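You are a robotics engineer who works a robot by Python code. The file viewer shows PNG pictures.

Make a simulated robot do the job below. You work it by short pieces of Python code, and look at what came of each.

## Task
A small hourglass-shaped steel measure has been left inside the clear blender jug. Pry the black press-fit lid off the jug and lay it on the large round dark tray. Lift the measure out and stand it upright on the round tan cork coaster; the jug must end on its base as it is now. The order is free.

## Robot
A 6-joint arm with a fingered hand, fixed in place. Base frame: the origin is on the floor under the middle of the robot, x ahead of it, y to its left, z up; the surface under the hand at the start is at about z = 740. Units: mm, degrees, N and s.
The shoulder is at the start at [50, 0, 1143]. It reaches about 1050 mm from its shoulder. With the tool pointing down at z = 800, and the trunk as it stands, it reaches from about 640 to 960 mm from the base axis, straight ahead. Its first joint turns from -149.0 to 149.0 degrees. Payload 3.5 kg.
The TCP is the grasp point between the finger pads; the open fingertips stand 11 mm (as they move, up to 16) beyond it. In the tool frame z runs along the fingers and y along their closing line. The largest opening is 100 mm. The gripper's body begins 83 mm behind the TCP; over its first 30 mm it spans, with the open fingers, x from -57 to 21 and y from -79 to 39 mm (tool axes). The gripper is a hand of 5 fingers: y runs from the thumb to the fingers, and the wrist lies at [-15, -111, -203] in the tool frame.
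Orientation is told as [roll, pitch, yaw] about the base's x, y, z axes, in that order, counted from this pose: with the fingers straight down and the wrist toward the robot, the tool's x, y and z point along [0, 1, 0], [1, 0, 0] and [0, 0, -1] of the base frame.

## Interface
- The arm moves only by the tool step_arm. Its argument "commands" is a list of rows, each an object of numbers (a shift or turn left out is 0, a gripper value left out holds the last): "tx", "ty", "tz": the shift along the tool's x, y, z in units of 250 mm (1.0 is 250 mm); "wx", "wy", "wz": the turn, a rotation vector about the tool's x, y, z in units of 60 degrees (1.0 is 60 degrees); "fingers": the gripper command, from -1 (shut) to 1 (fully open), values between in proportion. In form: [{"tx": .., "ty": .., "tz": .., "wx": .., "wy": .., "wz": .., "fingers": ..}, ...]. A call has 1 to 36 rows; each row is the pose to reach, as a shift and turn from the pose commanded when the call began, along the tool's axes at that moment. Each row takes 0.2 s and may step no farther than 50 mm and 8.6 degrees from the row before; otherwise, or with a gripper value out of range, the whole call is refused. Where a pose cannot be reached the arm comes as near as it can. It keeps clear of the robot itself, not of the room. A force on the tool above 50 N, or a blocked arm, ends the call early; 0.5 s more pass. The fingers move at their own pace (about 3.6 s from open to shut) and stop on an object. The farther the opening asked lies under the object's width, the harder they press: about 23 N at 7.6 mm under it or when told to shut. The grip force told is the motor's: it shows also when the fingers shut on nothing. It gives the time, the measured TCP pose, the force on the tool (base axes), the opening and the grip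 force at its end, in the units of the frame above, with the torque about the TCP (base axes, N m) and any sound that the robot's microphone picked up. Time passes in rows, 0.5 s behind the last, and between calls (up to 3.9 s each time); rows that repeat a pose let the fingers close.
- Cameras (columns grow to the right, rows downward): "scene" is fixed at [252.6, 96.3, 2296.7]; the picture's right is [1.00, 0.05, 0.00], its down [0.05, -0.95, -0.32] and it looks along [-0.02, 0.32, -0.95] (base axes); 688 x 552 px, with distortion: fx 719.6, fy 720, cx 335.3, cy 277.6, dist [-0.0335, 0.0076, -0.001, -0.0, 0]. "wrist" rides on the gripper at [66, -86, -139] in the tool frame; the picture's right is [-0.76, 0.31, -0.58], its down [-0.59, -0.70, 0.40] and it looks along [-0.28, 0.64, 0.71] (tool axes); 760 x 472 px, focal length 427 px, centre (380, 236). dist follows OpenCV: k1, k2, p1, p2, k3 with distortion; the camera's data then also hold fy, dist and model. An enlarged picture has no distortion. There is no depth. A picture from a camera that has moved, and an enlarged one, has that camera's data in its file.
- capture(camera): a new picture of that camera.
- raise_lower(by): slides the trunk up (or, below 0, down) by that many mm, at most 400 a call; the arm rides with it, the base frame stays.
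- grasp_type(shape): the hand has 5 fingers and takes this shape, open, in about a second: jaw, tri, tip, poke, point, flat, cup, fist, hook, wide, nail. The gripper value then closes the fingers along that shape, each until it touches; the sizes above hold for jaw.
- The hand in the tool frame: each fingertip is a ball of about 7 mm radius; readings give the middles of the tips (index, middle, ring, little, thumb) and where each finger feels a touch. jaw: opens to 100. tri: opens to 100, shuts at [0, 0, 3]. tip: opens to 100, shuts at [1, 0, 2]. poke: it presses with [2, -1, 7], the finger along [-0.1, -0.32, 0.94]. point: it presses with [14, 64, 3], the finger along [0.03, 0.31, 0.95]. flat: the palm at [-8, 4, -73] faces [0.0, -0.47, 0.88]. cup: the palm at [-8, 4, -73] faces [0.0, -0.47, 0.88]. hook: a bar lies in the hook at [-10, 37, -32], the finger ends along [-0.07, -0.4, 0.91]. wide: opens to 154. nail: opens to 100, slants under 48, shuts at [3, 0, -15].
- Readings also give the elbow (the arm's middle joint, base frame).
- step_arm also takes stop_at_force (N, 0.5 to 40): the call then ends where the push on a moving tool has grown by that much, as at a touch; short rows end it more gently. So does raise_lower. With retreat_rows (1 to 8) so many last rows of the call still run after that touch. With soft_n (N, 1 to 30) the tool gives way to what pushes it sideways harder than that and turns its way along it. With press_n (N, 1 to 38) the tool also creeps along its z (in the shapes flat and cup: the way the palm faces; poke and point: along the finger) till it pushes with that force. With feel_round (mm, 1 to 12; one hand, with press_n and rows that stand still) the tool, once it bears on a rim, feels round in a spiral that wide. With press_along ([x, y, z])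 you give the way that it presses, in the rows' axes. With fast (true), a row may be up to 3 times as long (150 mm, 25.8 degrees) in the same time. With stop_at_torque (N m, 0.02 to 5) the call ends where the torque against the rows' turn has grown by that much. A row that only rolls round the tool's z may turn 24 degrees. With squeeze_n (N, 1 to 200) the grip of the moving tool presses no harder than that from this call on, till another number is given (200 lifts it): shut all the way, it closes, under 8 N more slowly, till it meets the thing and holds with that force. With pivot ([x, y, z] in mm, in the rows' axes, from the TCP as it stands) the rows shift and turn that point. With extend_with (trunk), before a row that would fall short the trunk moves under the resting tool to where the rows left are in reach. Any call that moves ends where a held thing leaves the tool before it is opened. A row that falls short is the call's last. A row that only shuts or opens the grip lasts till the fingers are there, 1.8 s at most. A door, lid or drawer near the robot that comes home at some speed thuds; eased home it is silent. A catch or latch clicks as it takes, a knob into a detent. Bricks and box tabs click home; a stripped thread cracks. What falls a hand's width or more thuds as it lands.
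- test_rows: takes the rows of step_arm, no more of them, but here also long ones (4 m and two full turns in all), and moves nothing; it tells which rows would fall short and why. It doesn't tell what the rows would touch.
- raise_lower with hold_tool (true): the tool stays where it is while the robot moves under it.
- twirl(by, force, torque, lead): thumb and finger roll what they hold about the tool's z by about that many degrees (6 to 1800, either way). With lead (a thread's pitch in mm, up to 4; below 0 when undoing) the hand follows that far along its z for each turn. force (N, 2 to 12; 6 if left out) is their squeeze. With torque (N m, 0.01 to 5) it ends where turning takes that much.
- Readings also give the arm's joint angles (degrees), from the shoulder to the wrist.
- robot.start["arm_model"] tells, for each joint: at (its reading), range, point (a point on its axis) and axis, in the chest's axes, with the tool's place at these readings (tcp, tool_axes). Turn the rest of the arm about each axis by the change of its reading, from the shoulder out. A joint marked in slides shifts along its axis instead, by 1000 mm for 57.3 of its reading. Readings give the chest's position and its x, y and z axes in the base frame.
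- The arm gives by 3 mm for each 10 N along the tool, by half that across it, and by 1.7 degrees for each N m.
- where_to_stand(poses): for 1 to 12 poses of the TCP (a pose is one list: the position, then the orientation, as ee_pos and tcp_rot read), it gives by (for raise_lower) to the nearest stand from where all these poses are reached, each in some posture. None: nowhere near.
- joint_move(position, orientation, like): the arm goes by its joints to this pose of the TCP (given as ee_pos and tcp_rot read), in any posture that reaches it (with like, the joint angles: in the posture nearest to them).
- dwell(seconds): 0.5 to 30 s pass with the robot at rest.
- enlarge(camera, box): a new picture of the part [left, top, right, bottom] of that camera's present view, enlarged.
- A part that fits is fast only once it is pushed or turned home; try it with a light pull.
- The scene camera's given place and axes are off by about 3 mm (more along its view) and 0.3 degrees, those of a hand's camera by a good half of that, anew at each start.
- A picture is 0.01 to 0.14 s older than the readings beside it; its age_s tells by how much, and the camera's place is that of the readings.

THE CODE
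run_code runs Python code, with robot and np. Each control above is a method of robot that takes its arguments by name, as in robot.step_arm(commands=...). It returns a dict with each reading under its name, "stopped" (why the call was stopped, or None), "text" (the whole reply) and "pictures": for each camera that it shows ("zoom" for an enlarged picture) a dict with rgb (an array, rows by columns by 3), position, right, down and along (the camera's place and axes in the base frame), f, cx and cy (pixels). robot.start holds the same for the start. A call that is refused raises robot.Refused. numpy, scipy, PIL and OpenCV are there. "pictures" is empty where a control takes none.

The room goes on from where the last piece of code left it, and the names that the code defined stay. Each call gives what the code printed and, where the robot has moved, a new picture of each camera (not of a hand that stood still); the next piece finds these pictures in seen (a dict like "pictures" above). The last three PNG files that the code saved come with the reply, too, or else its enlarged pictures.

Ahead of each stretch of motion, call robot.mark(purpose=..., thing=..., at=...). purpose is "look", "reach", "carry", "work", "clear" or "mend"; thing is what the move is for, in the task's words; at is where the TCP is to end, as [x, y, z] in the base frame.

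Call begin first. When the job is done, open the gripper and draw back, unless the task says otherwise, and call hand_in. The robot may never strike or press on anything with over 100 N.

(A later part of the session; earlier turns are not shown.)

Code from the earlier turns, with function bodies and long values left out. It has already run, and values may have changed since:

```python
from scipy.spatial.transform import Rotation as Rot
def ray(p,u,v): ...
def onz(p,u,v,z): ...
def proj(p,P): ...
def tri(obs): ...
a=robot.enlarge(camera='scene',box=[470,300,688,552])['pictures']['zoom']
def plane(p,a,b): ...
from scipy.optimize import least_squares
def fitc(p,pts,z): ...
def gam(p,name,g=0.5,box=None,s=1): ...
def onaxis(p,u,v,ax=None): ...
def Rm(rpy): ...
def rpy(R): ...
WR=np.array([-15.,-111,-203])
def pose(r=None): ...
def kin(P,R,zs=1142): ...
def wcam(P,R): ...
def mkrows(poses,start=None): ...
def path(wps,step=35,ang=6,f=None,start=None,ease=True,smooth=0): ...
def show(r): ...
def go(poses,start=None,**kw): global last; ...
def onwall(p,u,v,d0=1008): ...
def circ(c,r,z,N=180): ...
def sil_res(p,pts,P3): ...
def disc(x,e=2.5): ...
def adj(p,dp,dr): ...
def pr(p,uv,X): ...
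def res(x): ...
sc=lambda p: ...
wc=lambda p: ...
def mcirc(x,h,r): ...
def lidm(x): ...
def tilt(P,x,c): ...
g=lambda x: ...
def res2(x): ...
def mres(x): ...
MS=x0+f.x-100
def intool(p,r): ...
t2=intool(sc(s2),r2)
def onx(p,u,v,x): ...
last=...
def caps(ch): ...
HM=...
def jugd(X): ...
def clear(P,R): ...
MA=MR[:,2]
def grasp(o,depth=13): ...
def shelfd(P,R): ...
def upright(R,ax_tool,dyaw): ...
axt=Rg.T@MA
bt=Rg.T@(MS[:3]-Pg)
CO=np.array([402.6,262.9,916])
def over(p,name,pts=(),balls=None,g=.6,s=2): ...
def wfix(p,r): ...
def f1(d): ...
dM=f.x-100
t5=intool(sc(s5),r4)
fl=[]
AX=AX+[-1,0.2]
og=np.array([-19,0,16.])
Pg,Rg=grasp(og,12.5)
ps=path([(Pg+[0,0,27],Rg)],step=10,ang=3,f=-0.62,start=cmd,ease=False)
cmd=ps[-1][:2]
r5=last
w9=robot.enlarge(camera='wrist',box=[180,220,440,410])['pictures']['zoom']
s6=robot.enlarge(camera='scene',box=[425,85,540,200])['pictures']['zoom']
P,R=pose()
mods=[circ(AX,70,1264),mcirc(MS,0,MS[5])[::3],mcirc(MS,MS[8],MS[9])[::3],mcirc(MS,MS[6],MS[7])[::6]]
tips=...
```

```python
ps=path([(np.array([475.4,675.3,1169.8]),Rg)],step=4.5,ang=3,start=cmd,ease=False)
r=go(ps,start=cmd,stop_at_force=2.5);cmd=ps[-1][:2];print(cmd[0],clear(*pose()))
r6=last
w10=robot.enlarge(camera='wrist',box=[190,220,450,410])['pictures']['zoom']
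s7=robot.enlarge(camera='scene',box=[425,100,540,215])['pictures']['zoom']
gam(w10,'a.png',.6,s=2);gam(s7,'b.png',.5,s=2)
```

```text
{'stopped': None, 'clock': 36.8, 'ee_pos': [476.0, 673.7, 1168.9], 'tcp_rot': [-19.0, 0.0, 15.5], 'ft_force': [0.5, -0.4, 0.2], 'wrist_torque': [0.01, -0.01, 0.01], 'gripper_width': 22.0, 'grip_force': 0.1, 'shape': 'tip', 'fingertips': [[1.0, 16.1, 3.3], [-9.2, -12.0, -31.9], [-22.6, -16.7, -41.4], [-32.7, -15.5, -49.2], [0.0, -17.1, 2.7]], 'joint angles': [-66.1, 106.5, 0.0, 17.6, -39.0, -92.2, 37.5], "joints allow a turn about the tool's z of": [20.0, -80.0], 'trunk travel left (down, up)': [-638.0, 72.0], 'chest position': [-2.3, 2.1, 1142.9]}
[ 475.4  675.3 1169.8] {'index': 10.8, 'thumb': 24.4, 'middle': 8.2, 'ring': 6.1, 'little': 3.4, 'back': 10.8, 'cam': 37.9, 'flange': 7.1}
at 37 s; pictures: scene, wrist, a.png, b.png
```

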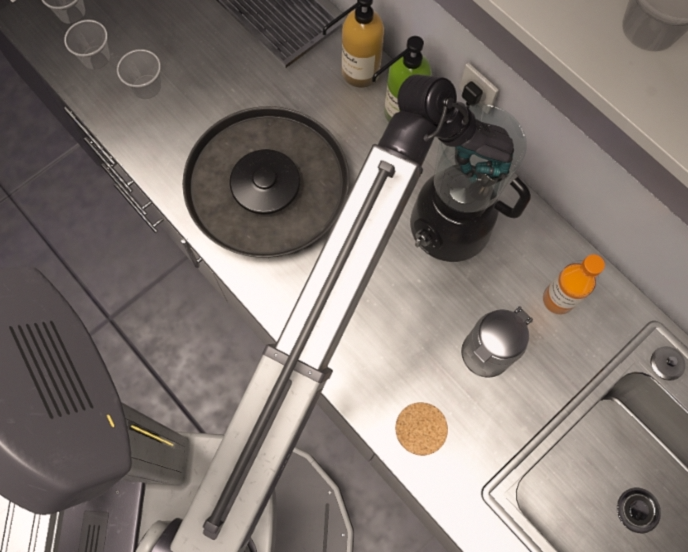

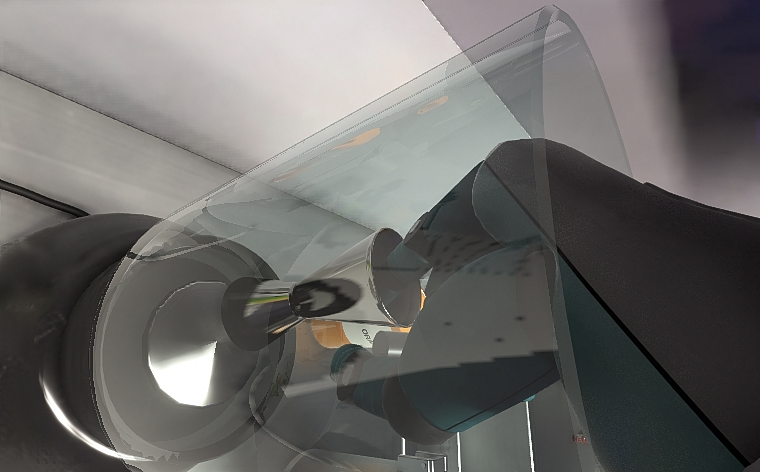

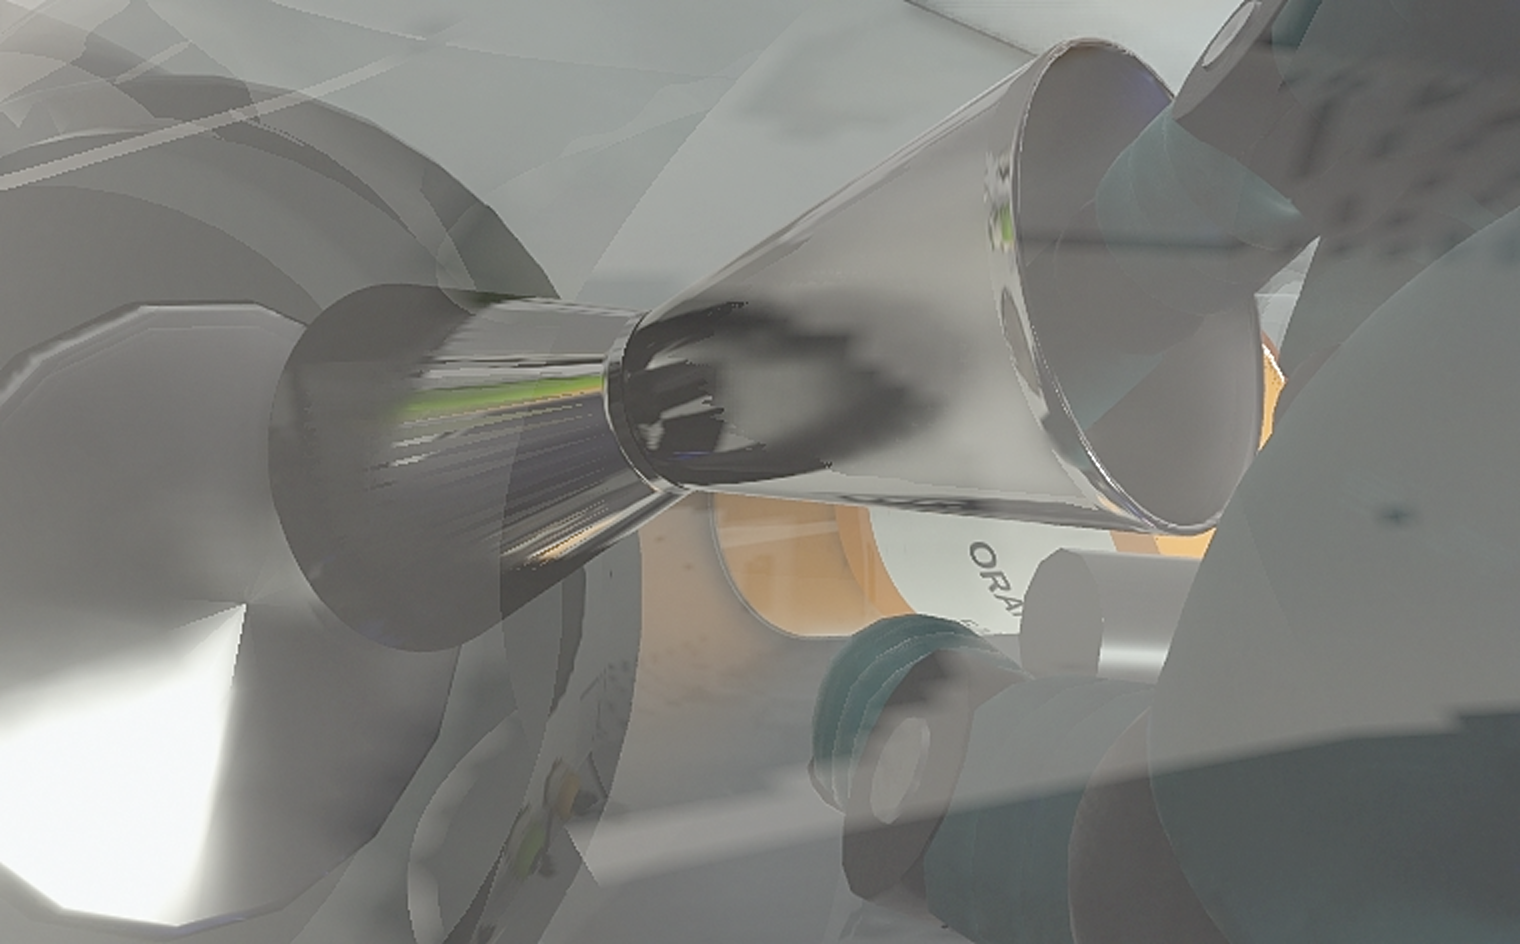

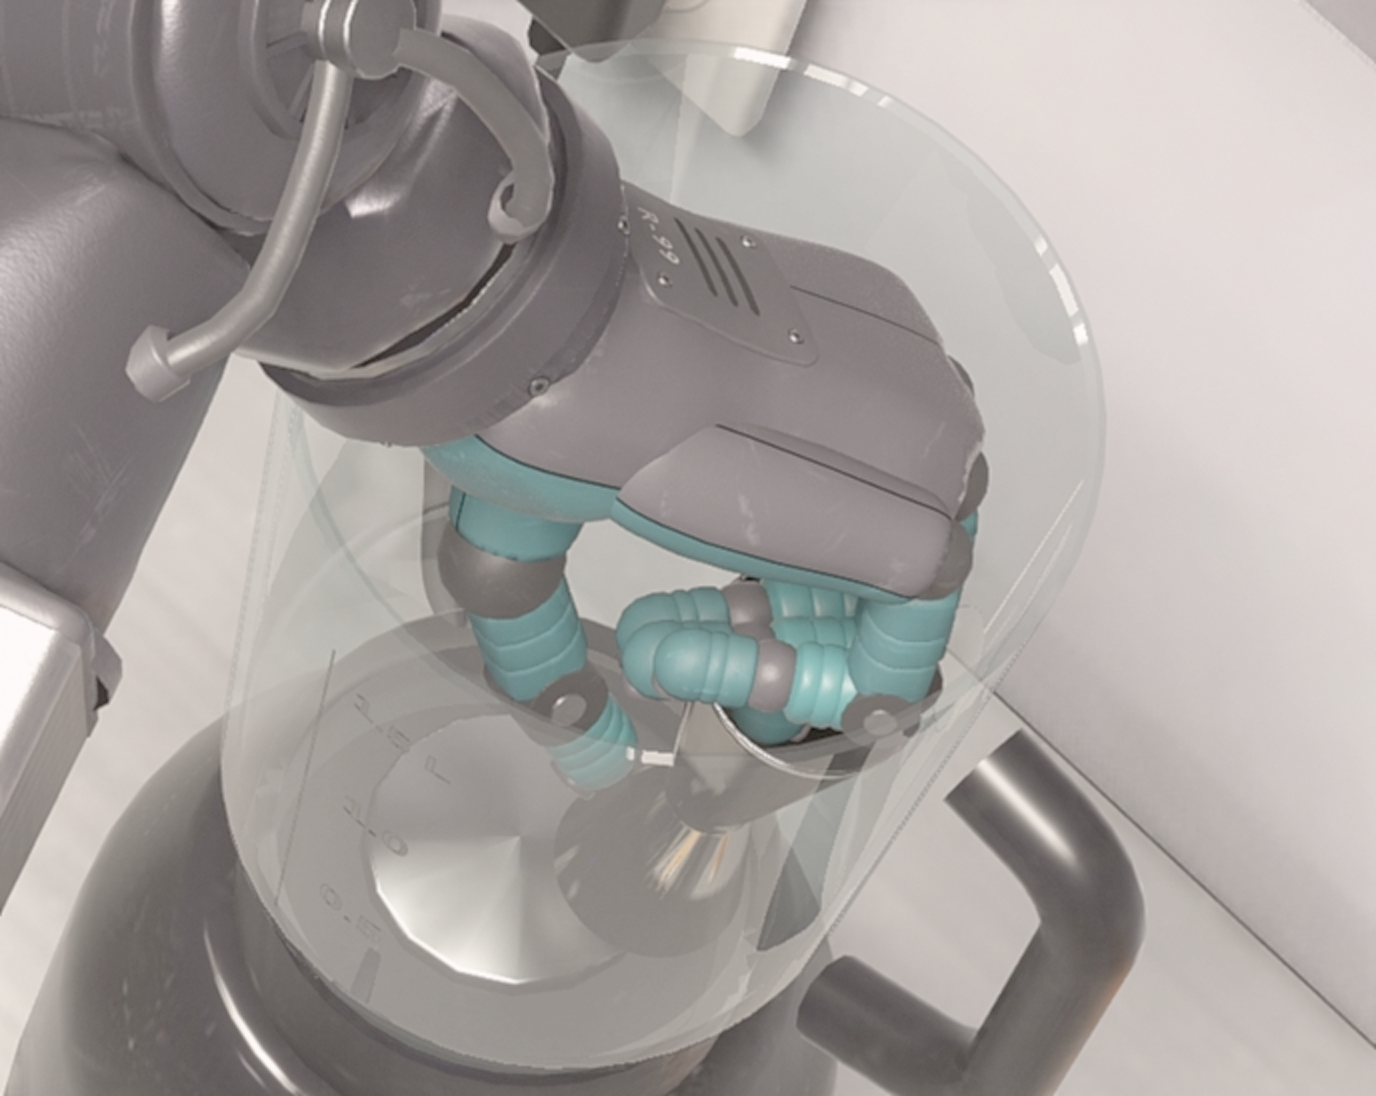

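```python
Pn=cmd[0]+[-0.3,1.2,0]
ps=[(Pn,Rg,-1)]*4
r=go(ps,start=cmd,squeeze_n=12);cmd=ps[-1][:2];r7=last
w11=robot.enlarge(camera='wrist',box=[190,220,450,410])['pictures']['zoom']
s8=robot.enlarge(camera='scene',box=[425,100,540,215])['pictures']['zoom']
gam(w11,'a.png',.6,s=1.5);gam(s8,'b.png',.5,s=1.5)
```

```text
{'stopped': None, 'clock': 38.1, 'ee_pos': [475.4, 675.5, 1168.5], 'tcp_rot': [-18.9, -0.1, 15.6], 'ft_force': [0.4, -1.7, 0.3], 'mean force': [0.25, 0.01, -0.16], 'wrist_torque': [0.01, 0.01, 0.04], 'gripper_width': 3.9, 'grip_force': 0.0, 'shape': 'tip', 'fingertips': [[2.2, 8.9, 1.1], [-9.0, -11.1, -31.8], [-22.6, -16.7, -41.4], [-32.7, -15.5, -49.2], [-0.1, -7.5, 4.1]], 'joint angles': [-66.2, 106.5, 0.0, 17.7, -39.0, -92.2, 37.5], "joints allow a turn about the tool's z of": [20.0, -80.0], 'trunk travel left (down, up)': [-638.0, 72.0], 'chest position': [-2.3, 2.1, 1142.9]}
at 38 s; pictures: scene, wrist, a.png, b.png
```

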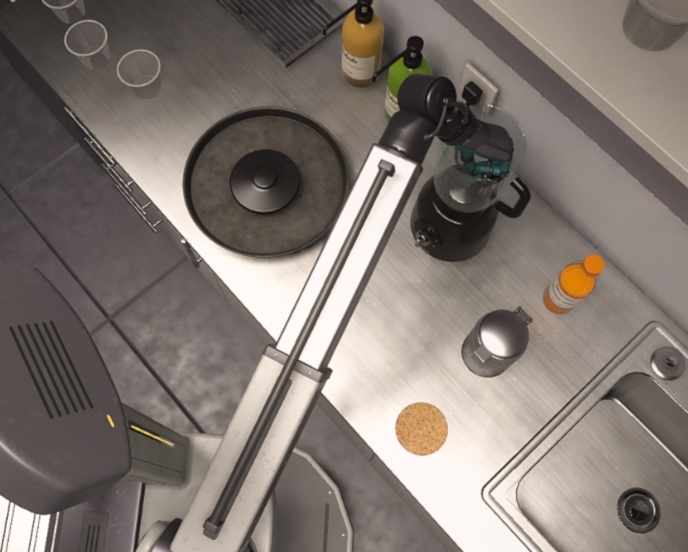

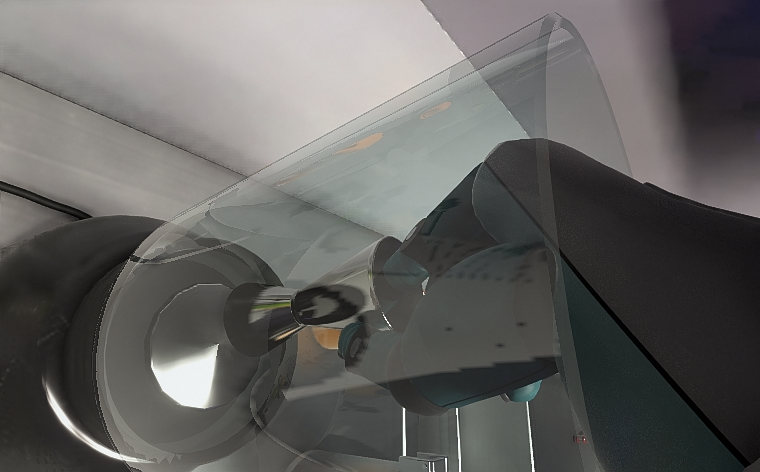

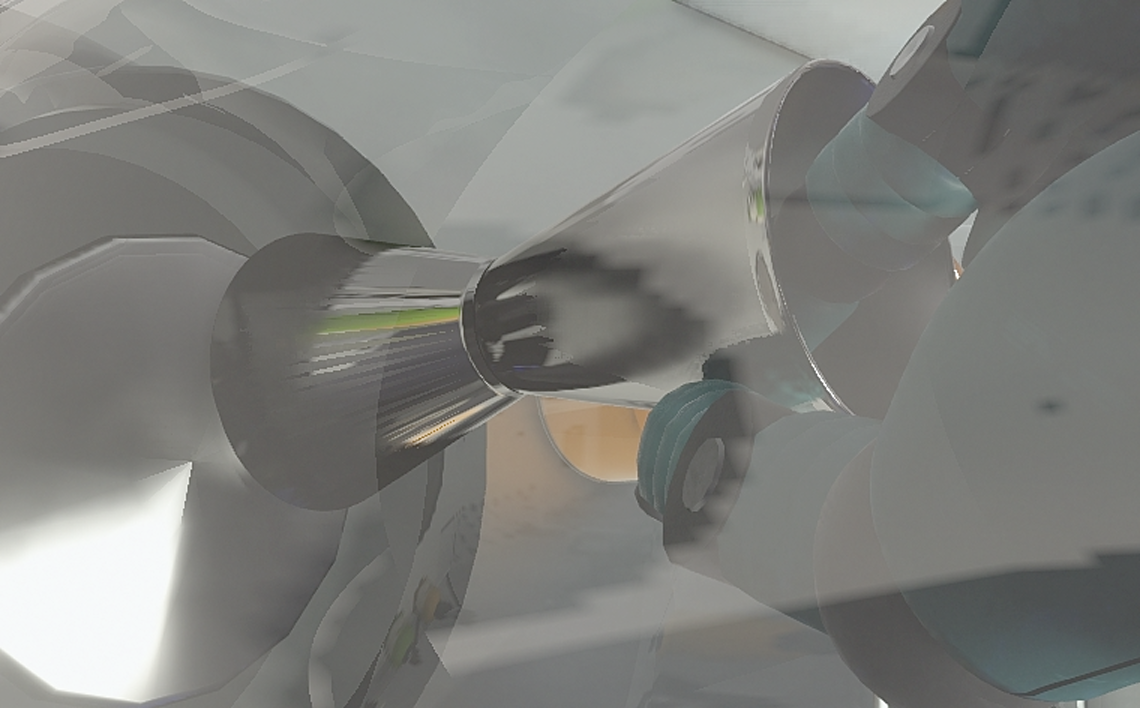

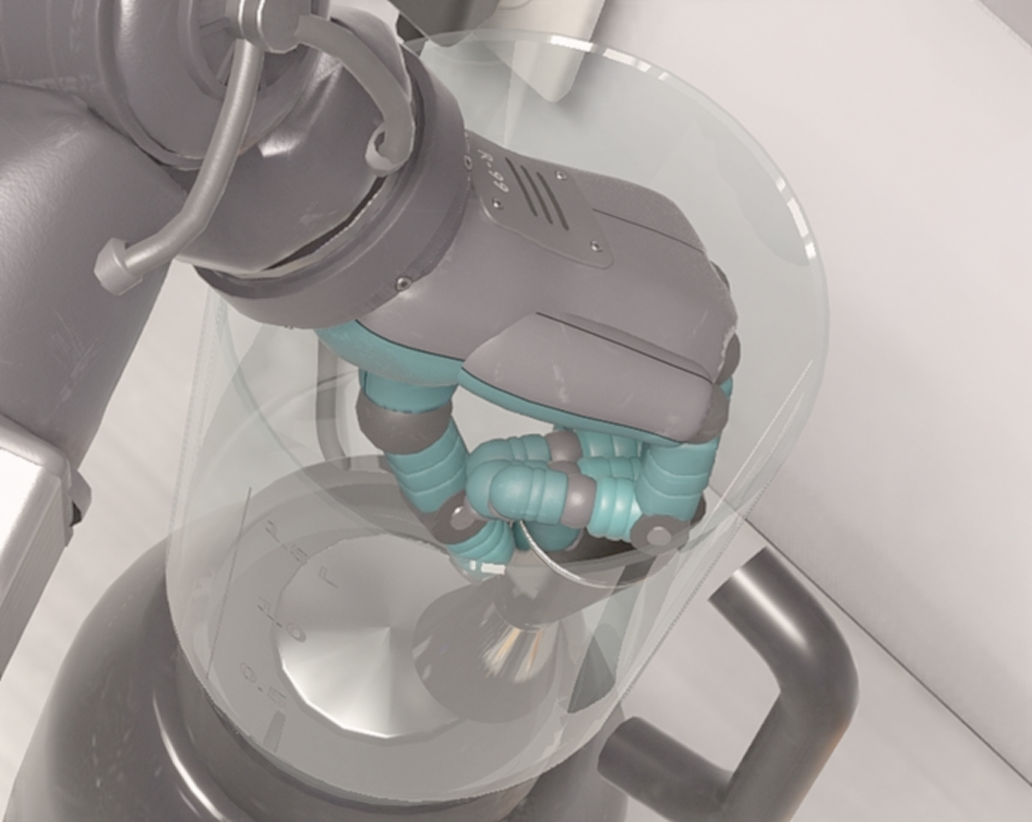

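```python
last=robot.dwell(seconds=0.5);show(last);r7=last
w11=robot.enlarge(camera='wrist',box=[190,220,450,410])['pictures']['zoom']
s8=robot.enlarge(camera='scene',box=[425,100,540,215])['pictures']['zoom']
gam(w11,'a.png',.6,s=2);gam(s8,'b.png',.5,s=1.5)
```

```text
{'stopped': None, 'clock': 38.6, 'ee_pos': [475.3, 675.5, 1168.5], 'tcp_rot': [-18.9, -0.1, 15.6], 'ft_force': [0.5, -0.4, 0.2], 'mean force': [0.07, -0.03, 0.2], 'wrist_torque': [0.0, 0.0, -0.01], 'gripper_width': 4.6, 'grip_force': 8.3, 'shape': 'tip', 'fingertips': [[1.5, 8.1, 2.3], [-9.0, -11.1, -31.8], [-22.6, -16.7, -41.4], [-32.7, -15.5, -49.2], [-0.1, -7.5, 4.1]], 'touch': [[2.3, 2.2, 1.5], None, None, None, [0.8, -1.0, 3.1]], 'joint angles': [-66.2, 106.5, 0.0, 17.7, -39.0, -92.2, 37.5], 'trunk travel left (down, up)': [-638.0, 72.0], 'chest position': [-2.3, 2.1, 1142.9]}
at 39 s; pictures: scene, wrist, a.png, b.png
```

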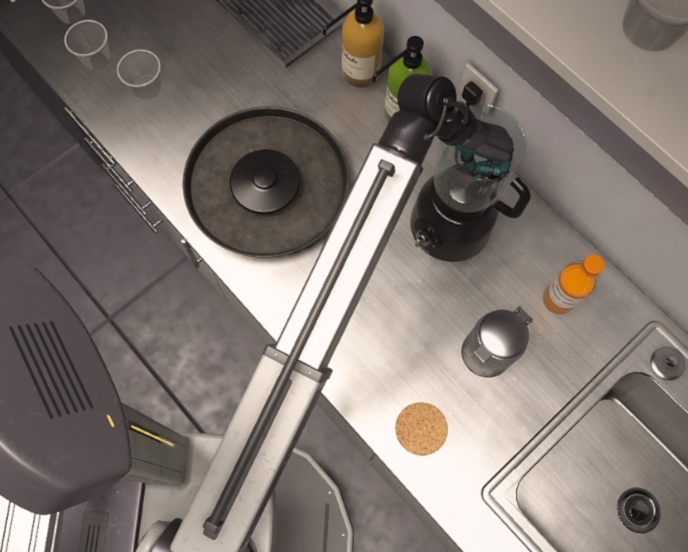

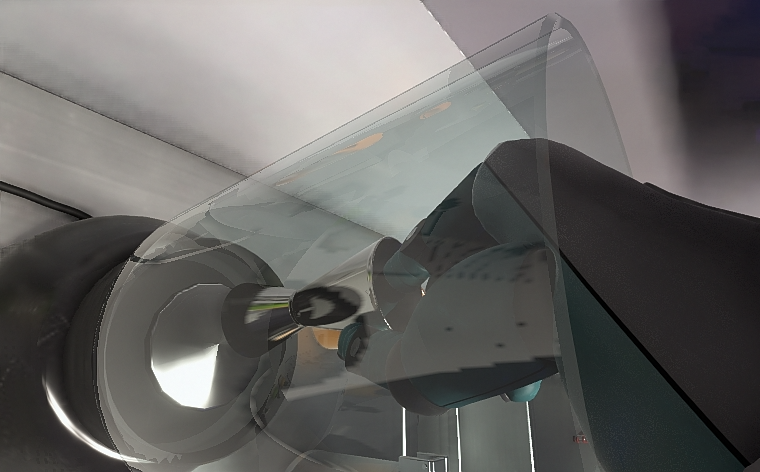

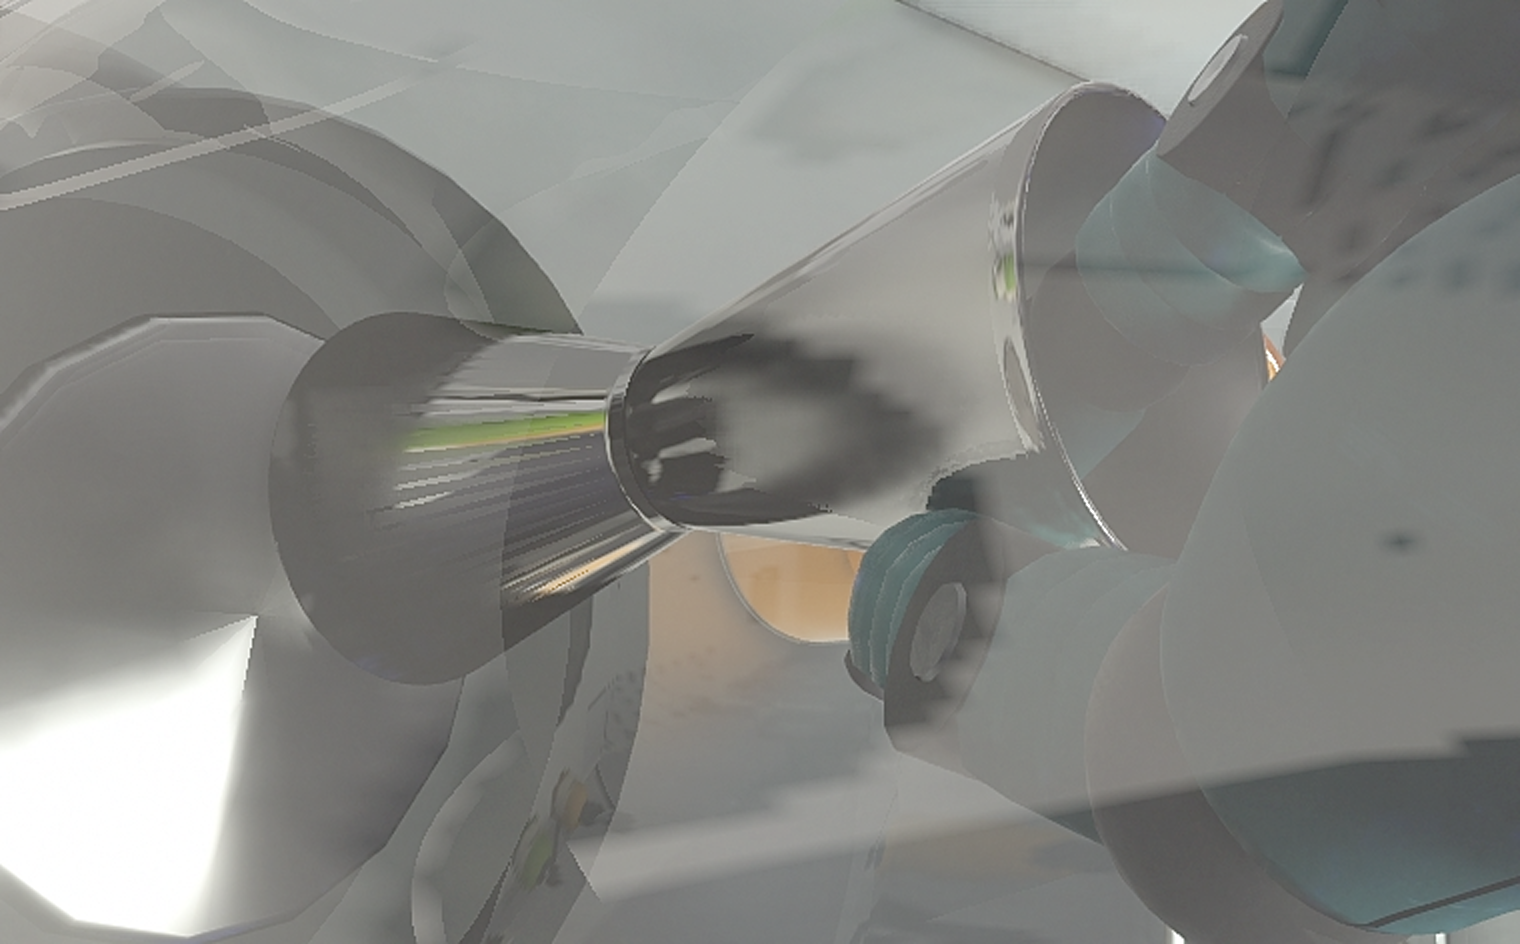

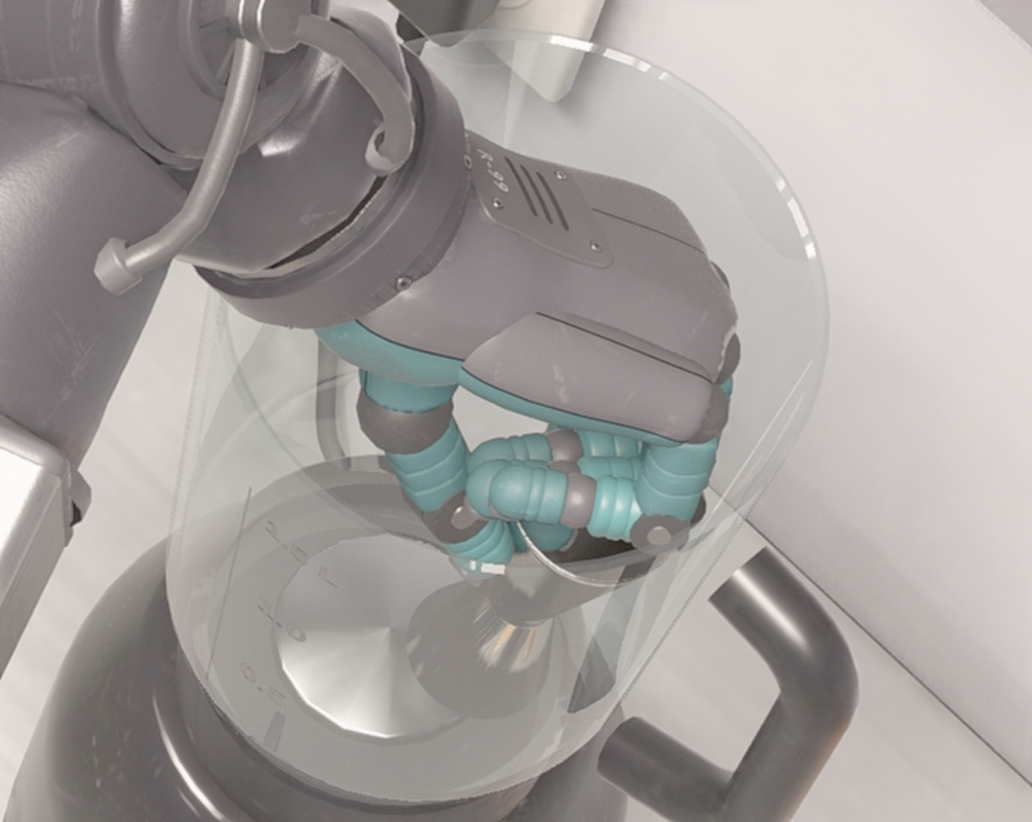

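```python
P,R=pose()
Mpts=np.vstack([mcirc(MS,0,MS[5])[::10],mcirc(MS,MS[8],MS[9])[::10],mcirc(MS,MS[6],MS[7])[::10]])
HM['measure']=np.c_[(Mpts-P)@R,np.zeros(len(Mpts))]
psA=path([(np.array([474,677,1197.]),Rm([-19,-1,16.5])),(np.array([468,677,1240.]),Rm([-18,-6,19]))],step=7,ang=3,start=cmd,ease=False,smooth=1)
psB=path([(np.array([458,674,1310.]),Rm([-17,-11,23])),(np.array([452,668,1372.]),Rm([-16,-13,26]))],step=22,ang=4,start=psA[-1][:2],smooth=1)
for p in psA+psB:
    cl=clear(p[0],p[1]);k=min(cl,key=cl.get);print(p[0].round(),k,cl[k],cl['measure'],kin(p[0],p[1])['L'],shelfd(p[0],p[1]))
print(robot.test_rows(commands=mkrows(psA+psB,cmd))['text'])
print('canister',fitc(sc(a),[(192,115),(205,148),(245,166),(285,152)],912),[onz(sc(a),283,72,z).round() for z in(1000,1030,1060,1090)])
```

```text
[ 475.  677. 1176.] measure 3.7 3.7 793 208
[ 475.  677. 1183.] measure 4.3 4.3 794 202
[ 474.  677. 1189.] measure 5.0 5.0 795 196
[ 474.  677. 1195.] measure 5.7 5.7 796 190
[ 473.  677. 1202.] measure 6.8 6.8 795 185
[ 472.  677. 1208.] measure 8.1 8.1 794 180
[ 472.  677. 1215.] measure 9.5 9.5 793 176
[ 471.  677. 1221.] measure 10.9 10.9 791 171
[ 470.  677. 1227.] measure 12.2 12.2 790 167
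[ 469.  677. 1234.] measure 13.6 13.6 789 163
[ 468.  677. 1240.] measure 15.0 15.0 788 159
[ 467.  677. 1246.] measure 16.3 16.3 787 155
[ 465.  676. 1259.] measure 19.4 19.4 786 146
[ 463.  675. 1278.] measure 24.3 24.3 785 134
[ 460.  675. 1297.] measure 26.7 26.7 785 124
[ 458.  673. 1315.] measure 29.2 29.2 785 114
[ 456.  672. 1334.] measure 31.8 31.8 787 106
[ 454.  670. 1353.] measure 37.1 37.1 789 100
[ 453.  669. 1366.] measure 44.6 44.6 791 97
[ 452.  668. 1372.] measure 49.1 49.1 792 96
every row is in reach
fingertips at the last pose, as now bent (base frame): [[460.0, 672.0, 1370.0], [437.0, 659.0, 1400.0], [434.0, 645.0, 1411.0], [436.0, 638.0, 1422.0], [448.0, 663.0, 1365.0]]
canister (array([528.1, 416.3]), np.float64(48.6), array([-0.3,  0.8, -0.7,  0.3])) [array([ 544.,  435., 1000.]), array([ 537.,  427., 1030.]), array([ 531.,  419., 1060.]), array([ 524.,  411., 1090.])]
at 39 s; pictures: scene, wrist
```

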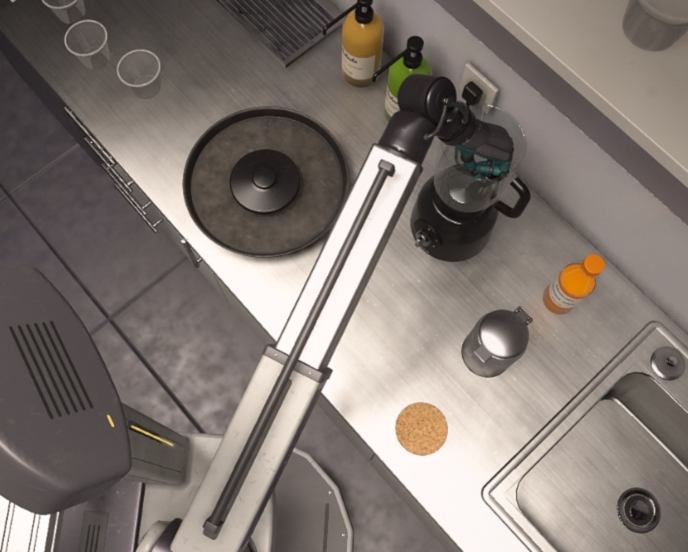

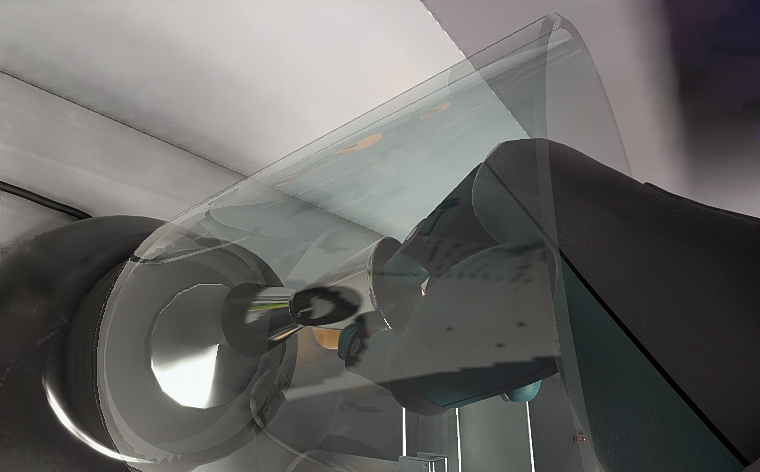

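```python
robot.mark(purpose='carry',thing='hourglass-shaped steel measure',at=[384,265,993])
ps=psA+psB[1:]
r=go(ps,start=cmd);cmd=ps[-1][:2];r8=last
w12=robot.enlarge(camera='wrist',box=[190,220,450,410])['pictures']['zoom']
s9=robot.enlarge(camera='scene',box=[410,70,545,225])['pictures']['zoom']
gam(w12,'a.png',.6,s=2);gam(s9,'b.png',.5,s=2)
```

```text
{'stopped': None, 'clock': 43.5, 'ee_pos': [452.8, 665.1, 1370.3], 'tcp_rot': [-16.1, -12.7, 26.0], 'ft_force': [0.2, -0.5, 0.0], 'wrist_torque': [-0.02, 0.02, 0.01], 'gripper_width': 0.0, 'grip_force': 11.9, 'shape': 'tip', 'fingertips': [[2.5, 6.4, 0.9], [-9.4, -14.7, -48.3], [-22.7, -20.2, -55.1], [-31.6, -16.7, -63.2], [0.3, -5.8, 3.1]], 'touch': [[1.2, 1.8, 1.5], None, None, None, [2.1, -1.2, 3.3]], 'joint angles': [-68.5, 120.4, 0.0, 17.7, -42.4, -87.6, 27.7], "joints allow a turn about the tool's z of": [20.0, -60.0], 'trunk travel left (down, up)': [-638.0, 72.0], 'chest position': [-2.4, 2.0, 1142.9]}
at 43 s; pictures: scene, wrist, a.png, b.png
```

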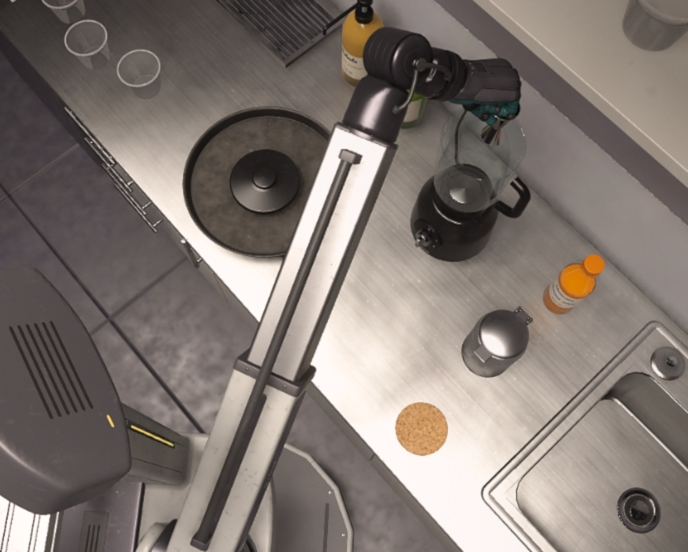

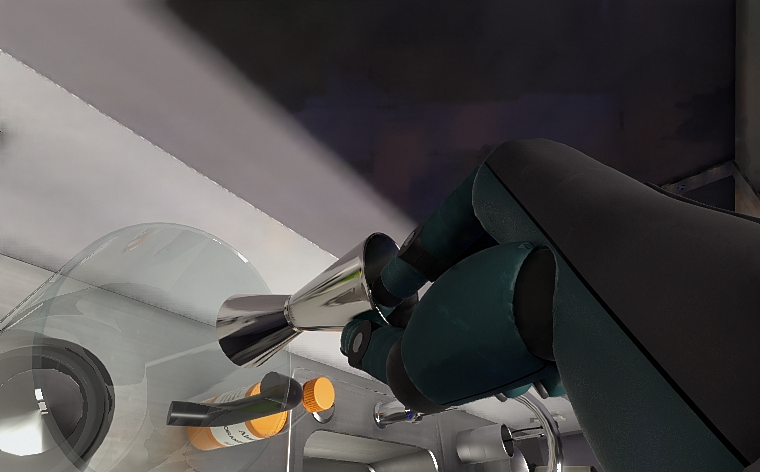

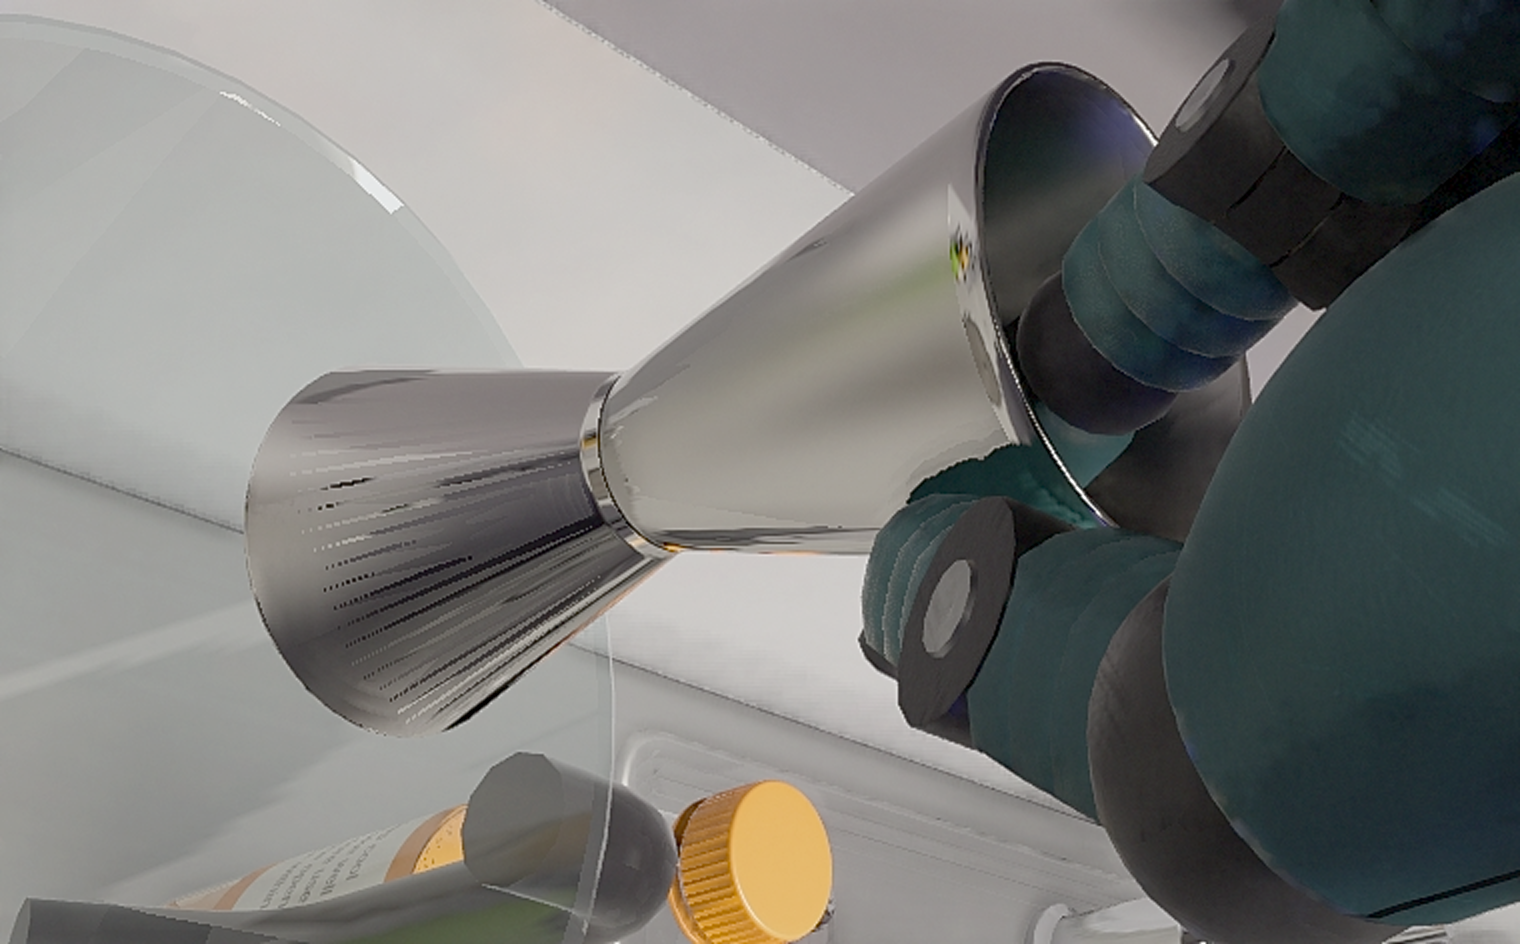

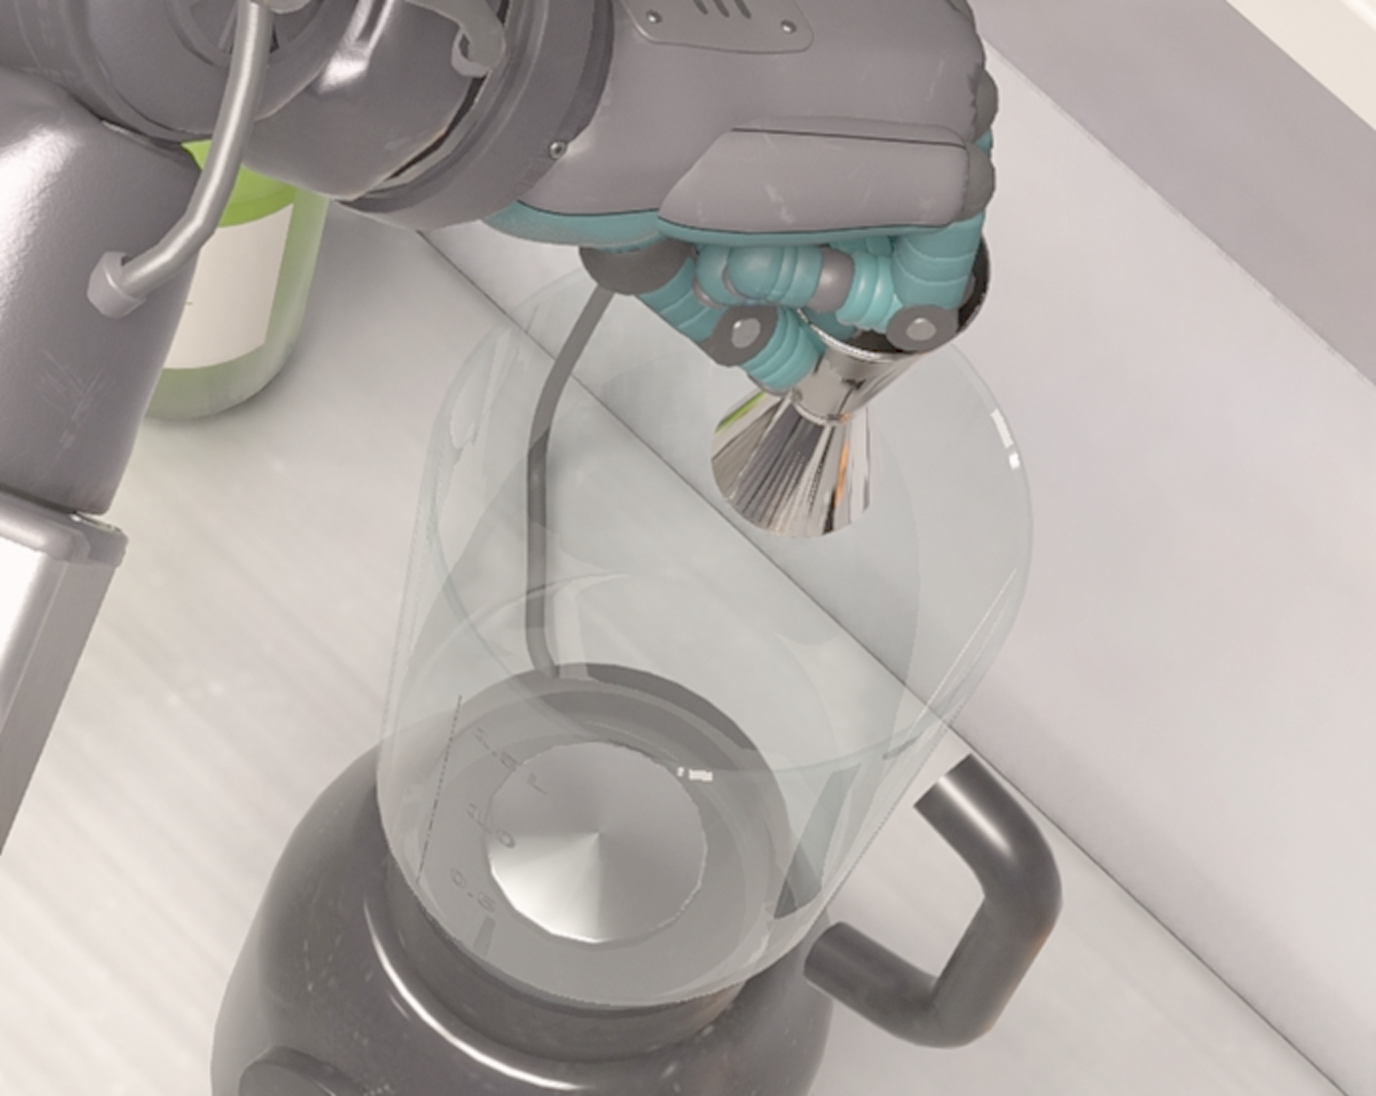

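```python
def fitm(wz,r,B_w,W_w,T_w,sz=None,B_s=None,W_s=None,T_s=None,x0=None):
    P,R=pose(r);wq=wfix(wz,r)
    if x0 is None:
        a_=R@axt;x0=np.r_[P+R@bt,np.degrees(-a_[1]),np.degrees(a_[0])]
    x0=np.r_[x0,0,0,0]
    def f_(d):
        y=x0+d-100;x=np.r_[y[:5],MS[5:]]
        B=mcirc(x,0,x[5]);Wm=mcirc(x,x[6],x[7]);T=mcirc(x,x[8],x[9])
        o=sil_res(wq,B_w,B)+sil_res(wq,W_w,Wm)+sil_res(wq,T_w,T)
        if sz is not None:
            q=sc(sz);q['position']=q['position']+y[5:]
            o+=sil_res(q,B_s,B)+sil_res(q,W_s,Wm)+sil_res(q,T_s,T)
        return np.r_[o,y[5:]*.1]
    f=least_squares(f_,np.full(8,100.),diff_step=1e-3);y=x0+f.x-100
    print(y.round(1),'rms',np.sqrt((f.fun**2).mean()).round(2),np.sqrt(np.diag(np.linalg.inv(f.jac.T@f.jac))).round(1)*.3)
    return np.r_[y[:5],MS[5:]]
A=lambda *p:np.array(p)/2
Bw=A((330,373),(280,410),(250,475),(245,540),(262,615),(305,687),(360,727),(410,737));Ww=A((590,405),(580,455),(590,500),(620,540),(655,560));Tw=A((977,170),(990,105),(1045,62),(1100,82),(1150,135),(982,270),(1005,370),(1045,455),(1100,520),(1250,385))
M2=fitm(w12,r8,Bw,Ww,Tw)
M2=fitm(w12,r8,Bw,Ww,Tw,s9,A((711,460),(722,420),(725,500),(760,528),(800,537),(840,530),(870,505)),A((792,398),(808,417),(835,424)),A((800,317),(835,348),(885,362),(975,320),(990,275),(985,240)))
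P,R=pose();axt=R.T@Rot.from_rotvec(np.radians([M2[3],M2[4],0])).as_matrix()[:,2];bt=R.T@(M2[:3]-P);print(axt,bt)
for dy in (-45,-40,-35,-30,-25,-20):
    Rr=upright(R,axt,dy);Pp=CO-Rr@bt
    print(dy,rpy(Rr).round(),Pp.round(),[(by,)+tuple(float(kin(Pp,Rr,1143+by)[k]) for k in('L','el','j5')) for by in (-200,-250,-300,-330,-360)])
```

```text
[ 464.2  679.6 1294.7    2.9    0.4    0.     0.     0. ] rms 0.14 [0.33 0.15 0.42 0.15 0.24 3.   3.   3.  ]
[ 464.2  679.5 1294.9    2.7    0.3   -2.9    0.9   -1.2] rms 0.2 [0.3  0.15 0.3  0.12 0.15 0.54 1.32 2.19]
[-0.31466817  0.20326796 -0.92718179] [29.07862554 -0.46815624 71.97754866]
-45 [-19. -12. -18.] [387. 264. 992.] [(-200, 471.0, 27.8, 111.9), (-250, 496.0, 32.9, 114.7), (-300, 525.0, 37.5, 117.0), (-330, 544.0, 40.0, 118.1), (-360, 564.0, 42.3, 119.2)]
-40 [-19. -12. -13.] [387. 262. 992.] [(-200, 458.0, 28.6, 108.8), (-250, 484.0, 33.8, 111.6), (-300, 513.0, 38.5, 114.1), (-330, 533.0, 41.0, 115.3), (-360, 553.0, 43.3, 116.5)]
-35 [-19. -12.  -8.] [387. 261. 992.] [(-200, 445.0, 29.5, 105.6), (-250, 472.0, 34.8, 108.6), (-300, 502.0, 39.5, 111.2), (-330, 521.0, 42.1, 112.6), (-360, 542.0, 44.4, 113.8)]
-30 [-19. -12.  -3.] [387. 259. 992.] [(-200, 432.0, 30.5, 102.5), (-250, 460.0, 35.9, 105.7), (-300, 491.0, 40.6, 108.4), (-330, 511.0, 43.2, 109.9), (-360, 532.0, 45.5, 111.2)]
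-25 [-19. -12.   2.] [387. 258. 992.] [(-200, 420.0, 31.5, 99.3), (-250, 448.0, 37.0, 102.8), (-300, 480.0, 41.7, 105.7), (-330, 500.0, 44.3, 107.3), (-360, 522.0, 46.7, 108.7)]
-20 [-19. -12.   7.] [388. 257. 992.] [(-200, 408.0, 32.5, 96.2), (-250, 437.0, 38.1, 99.9), (-300, 469.0, 42.9, 103.1), (-330, 490.0, 45.4, 104.8), (-360, 512.0, 47.8, 106.3)]
at 43 s; pictures: none, as the robot has not moved
```

```python
Rp=upright(R,axt,-32);Pp=CO-Rp@bt;print(Pp,rpy(Rp))
robot.mark(purpose='carry',thing='hourglass-shaped steel measure',at=[float(v) for v in Pp.round(1)])
ps=path([(np.array([432,540,1372.]),upright(R,axt,-8)),(Pp+[0,0,340],Rp)],step=30,ang=4,start=cmd,smooth=1.5)
t=robot.test_rows(commands=mkrows(ps+[(Pp+[0,0,305],Rp,None)],cmd))['text'];print(len(ps),t)
if t.startswith('every row'):
    r=go(ps,start=cmd);cmd=ps[-1][:2]
    if r['stopped'] is None and r.get('touch'):
        last=robot.raise_lower(by=-315);show(last);cmd=(cmd[0]+[0,0,-315],cmd[1])
r9=last
w13=robot.enlarge(camera='wrist',box=[120,220,420,440])['pictures']['zoom']
s10=robot.enlarge(camera='scene',box=[360,365,475,465])['pictures']['zoom']
gam(w13,'a.png',.6,s=2);gam(s10,'b.png',.6,s=2)
```

```text
[386.95558328 259.96586396 991.98155182] [-18.74625203 -11.72812559  -5.44003129]
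16 every row is in reach
fingertips at the last pose, as now bent (base frame): [[394.0, 260.0, 1295.0], [364.0, 268.0, 1339.0], [355.0, 258.0, 1349.0], [356.0, 252.0, 1360.0], [382.0, 259.0, 1291.0]]
{'stopped': None, 'clock': 47.1, 'ee_pos': [386.6, 259.1, 1329.0], 'tcp_rot': [-18.5, -11.9, -5.6], 'ft_force': [0.1, 0.3, -0.3], 'wrist_torque': [0.02, 0.04, 0.02], 'gripper_width': 0.0, 'grip_force': 11.7, 'shape': 'tip', 'fingertips': [[2.5, 6.4, 0.9], [-9.4, -14.7, -48.3], [-22.7, -20.2, -55.1], [-31.6, -16.7, -63.2], [1.2, -6.8, 3.4]], 'touch': [[1.0, 1.7, 2.0], None, None, None, [1.8, -1.7, 2.4]], 'joint angles': [-58.7, 133.6, 0.0, 2.3, -56.6, -111.0, 27.1], "joints allow a turn about the tool's z of": [10.0, -30.0], 'trunk travel left (down, up)': [-638.0, 72.0], 'chest position': [-0.9, 2.1, 1142.3]}
{'stopped': None, 'clock': 52.5, 'ee_pos': [387.0, 258.1, 1015.8], 'tcp_rot': [-18.6, -11.8, -5.7], 'ft_force': [-0.8, 0.0, -0.7], 'wrist_torque': [-0.01, 0.01, 0.01], 'gripper_width': 0.0, 'grip_force': 12.0, 'shape': 'tip', 'fingertips': [[2.5, 6.4, 0.9], [-9.4, -14.7, -48.3], [-22.7, -20.2, -55.1], [-31.6, -16.7, -63.2], [1.2, -6.8, 3.4]], 'touch': [[2.0, 2.0, 1.3], None, None, None, [1.5, -0.9, 3.2]], 'joint angles': [-58.7, 133.6, 0.0, 2.3, -56.6, -111.1, 27.1], 'trunk travel left (down, up)': [-323.0, 387.0], 'chest position': [-1.0, 1.8, 826.8]}
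at 52 s; pictures: scene, wrist, a.png, b.png
```

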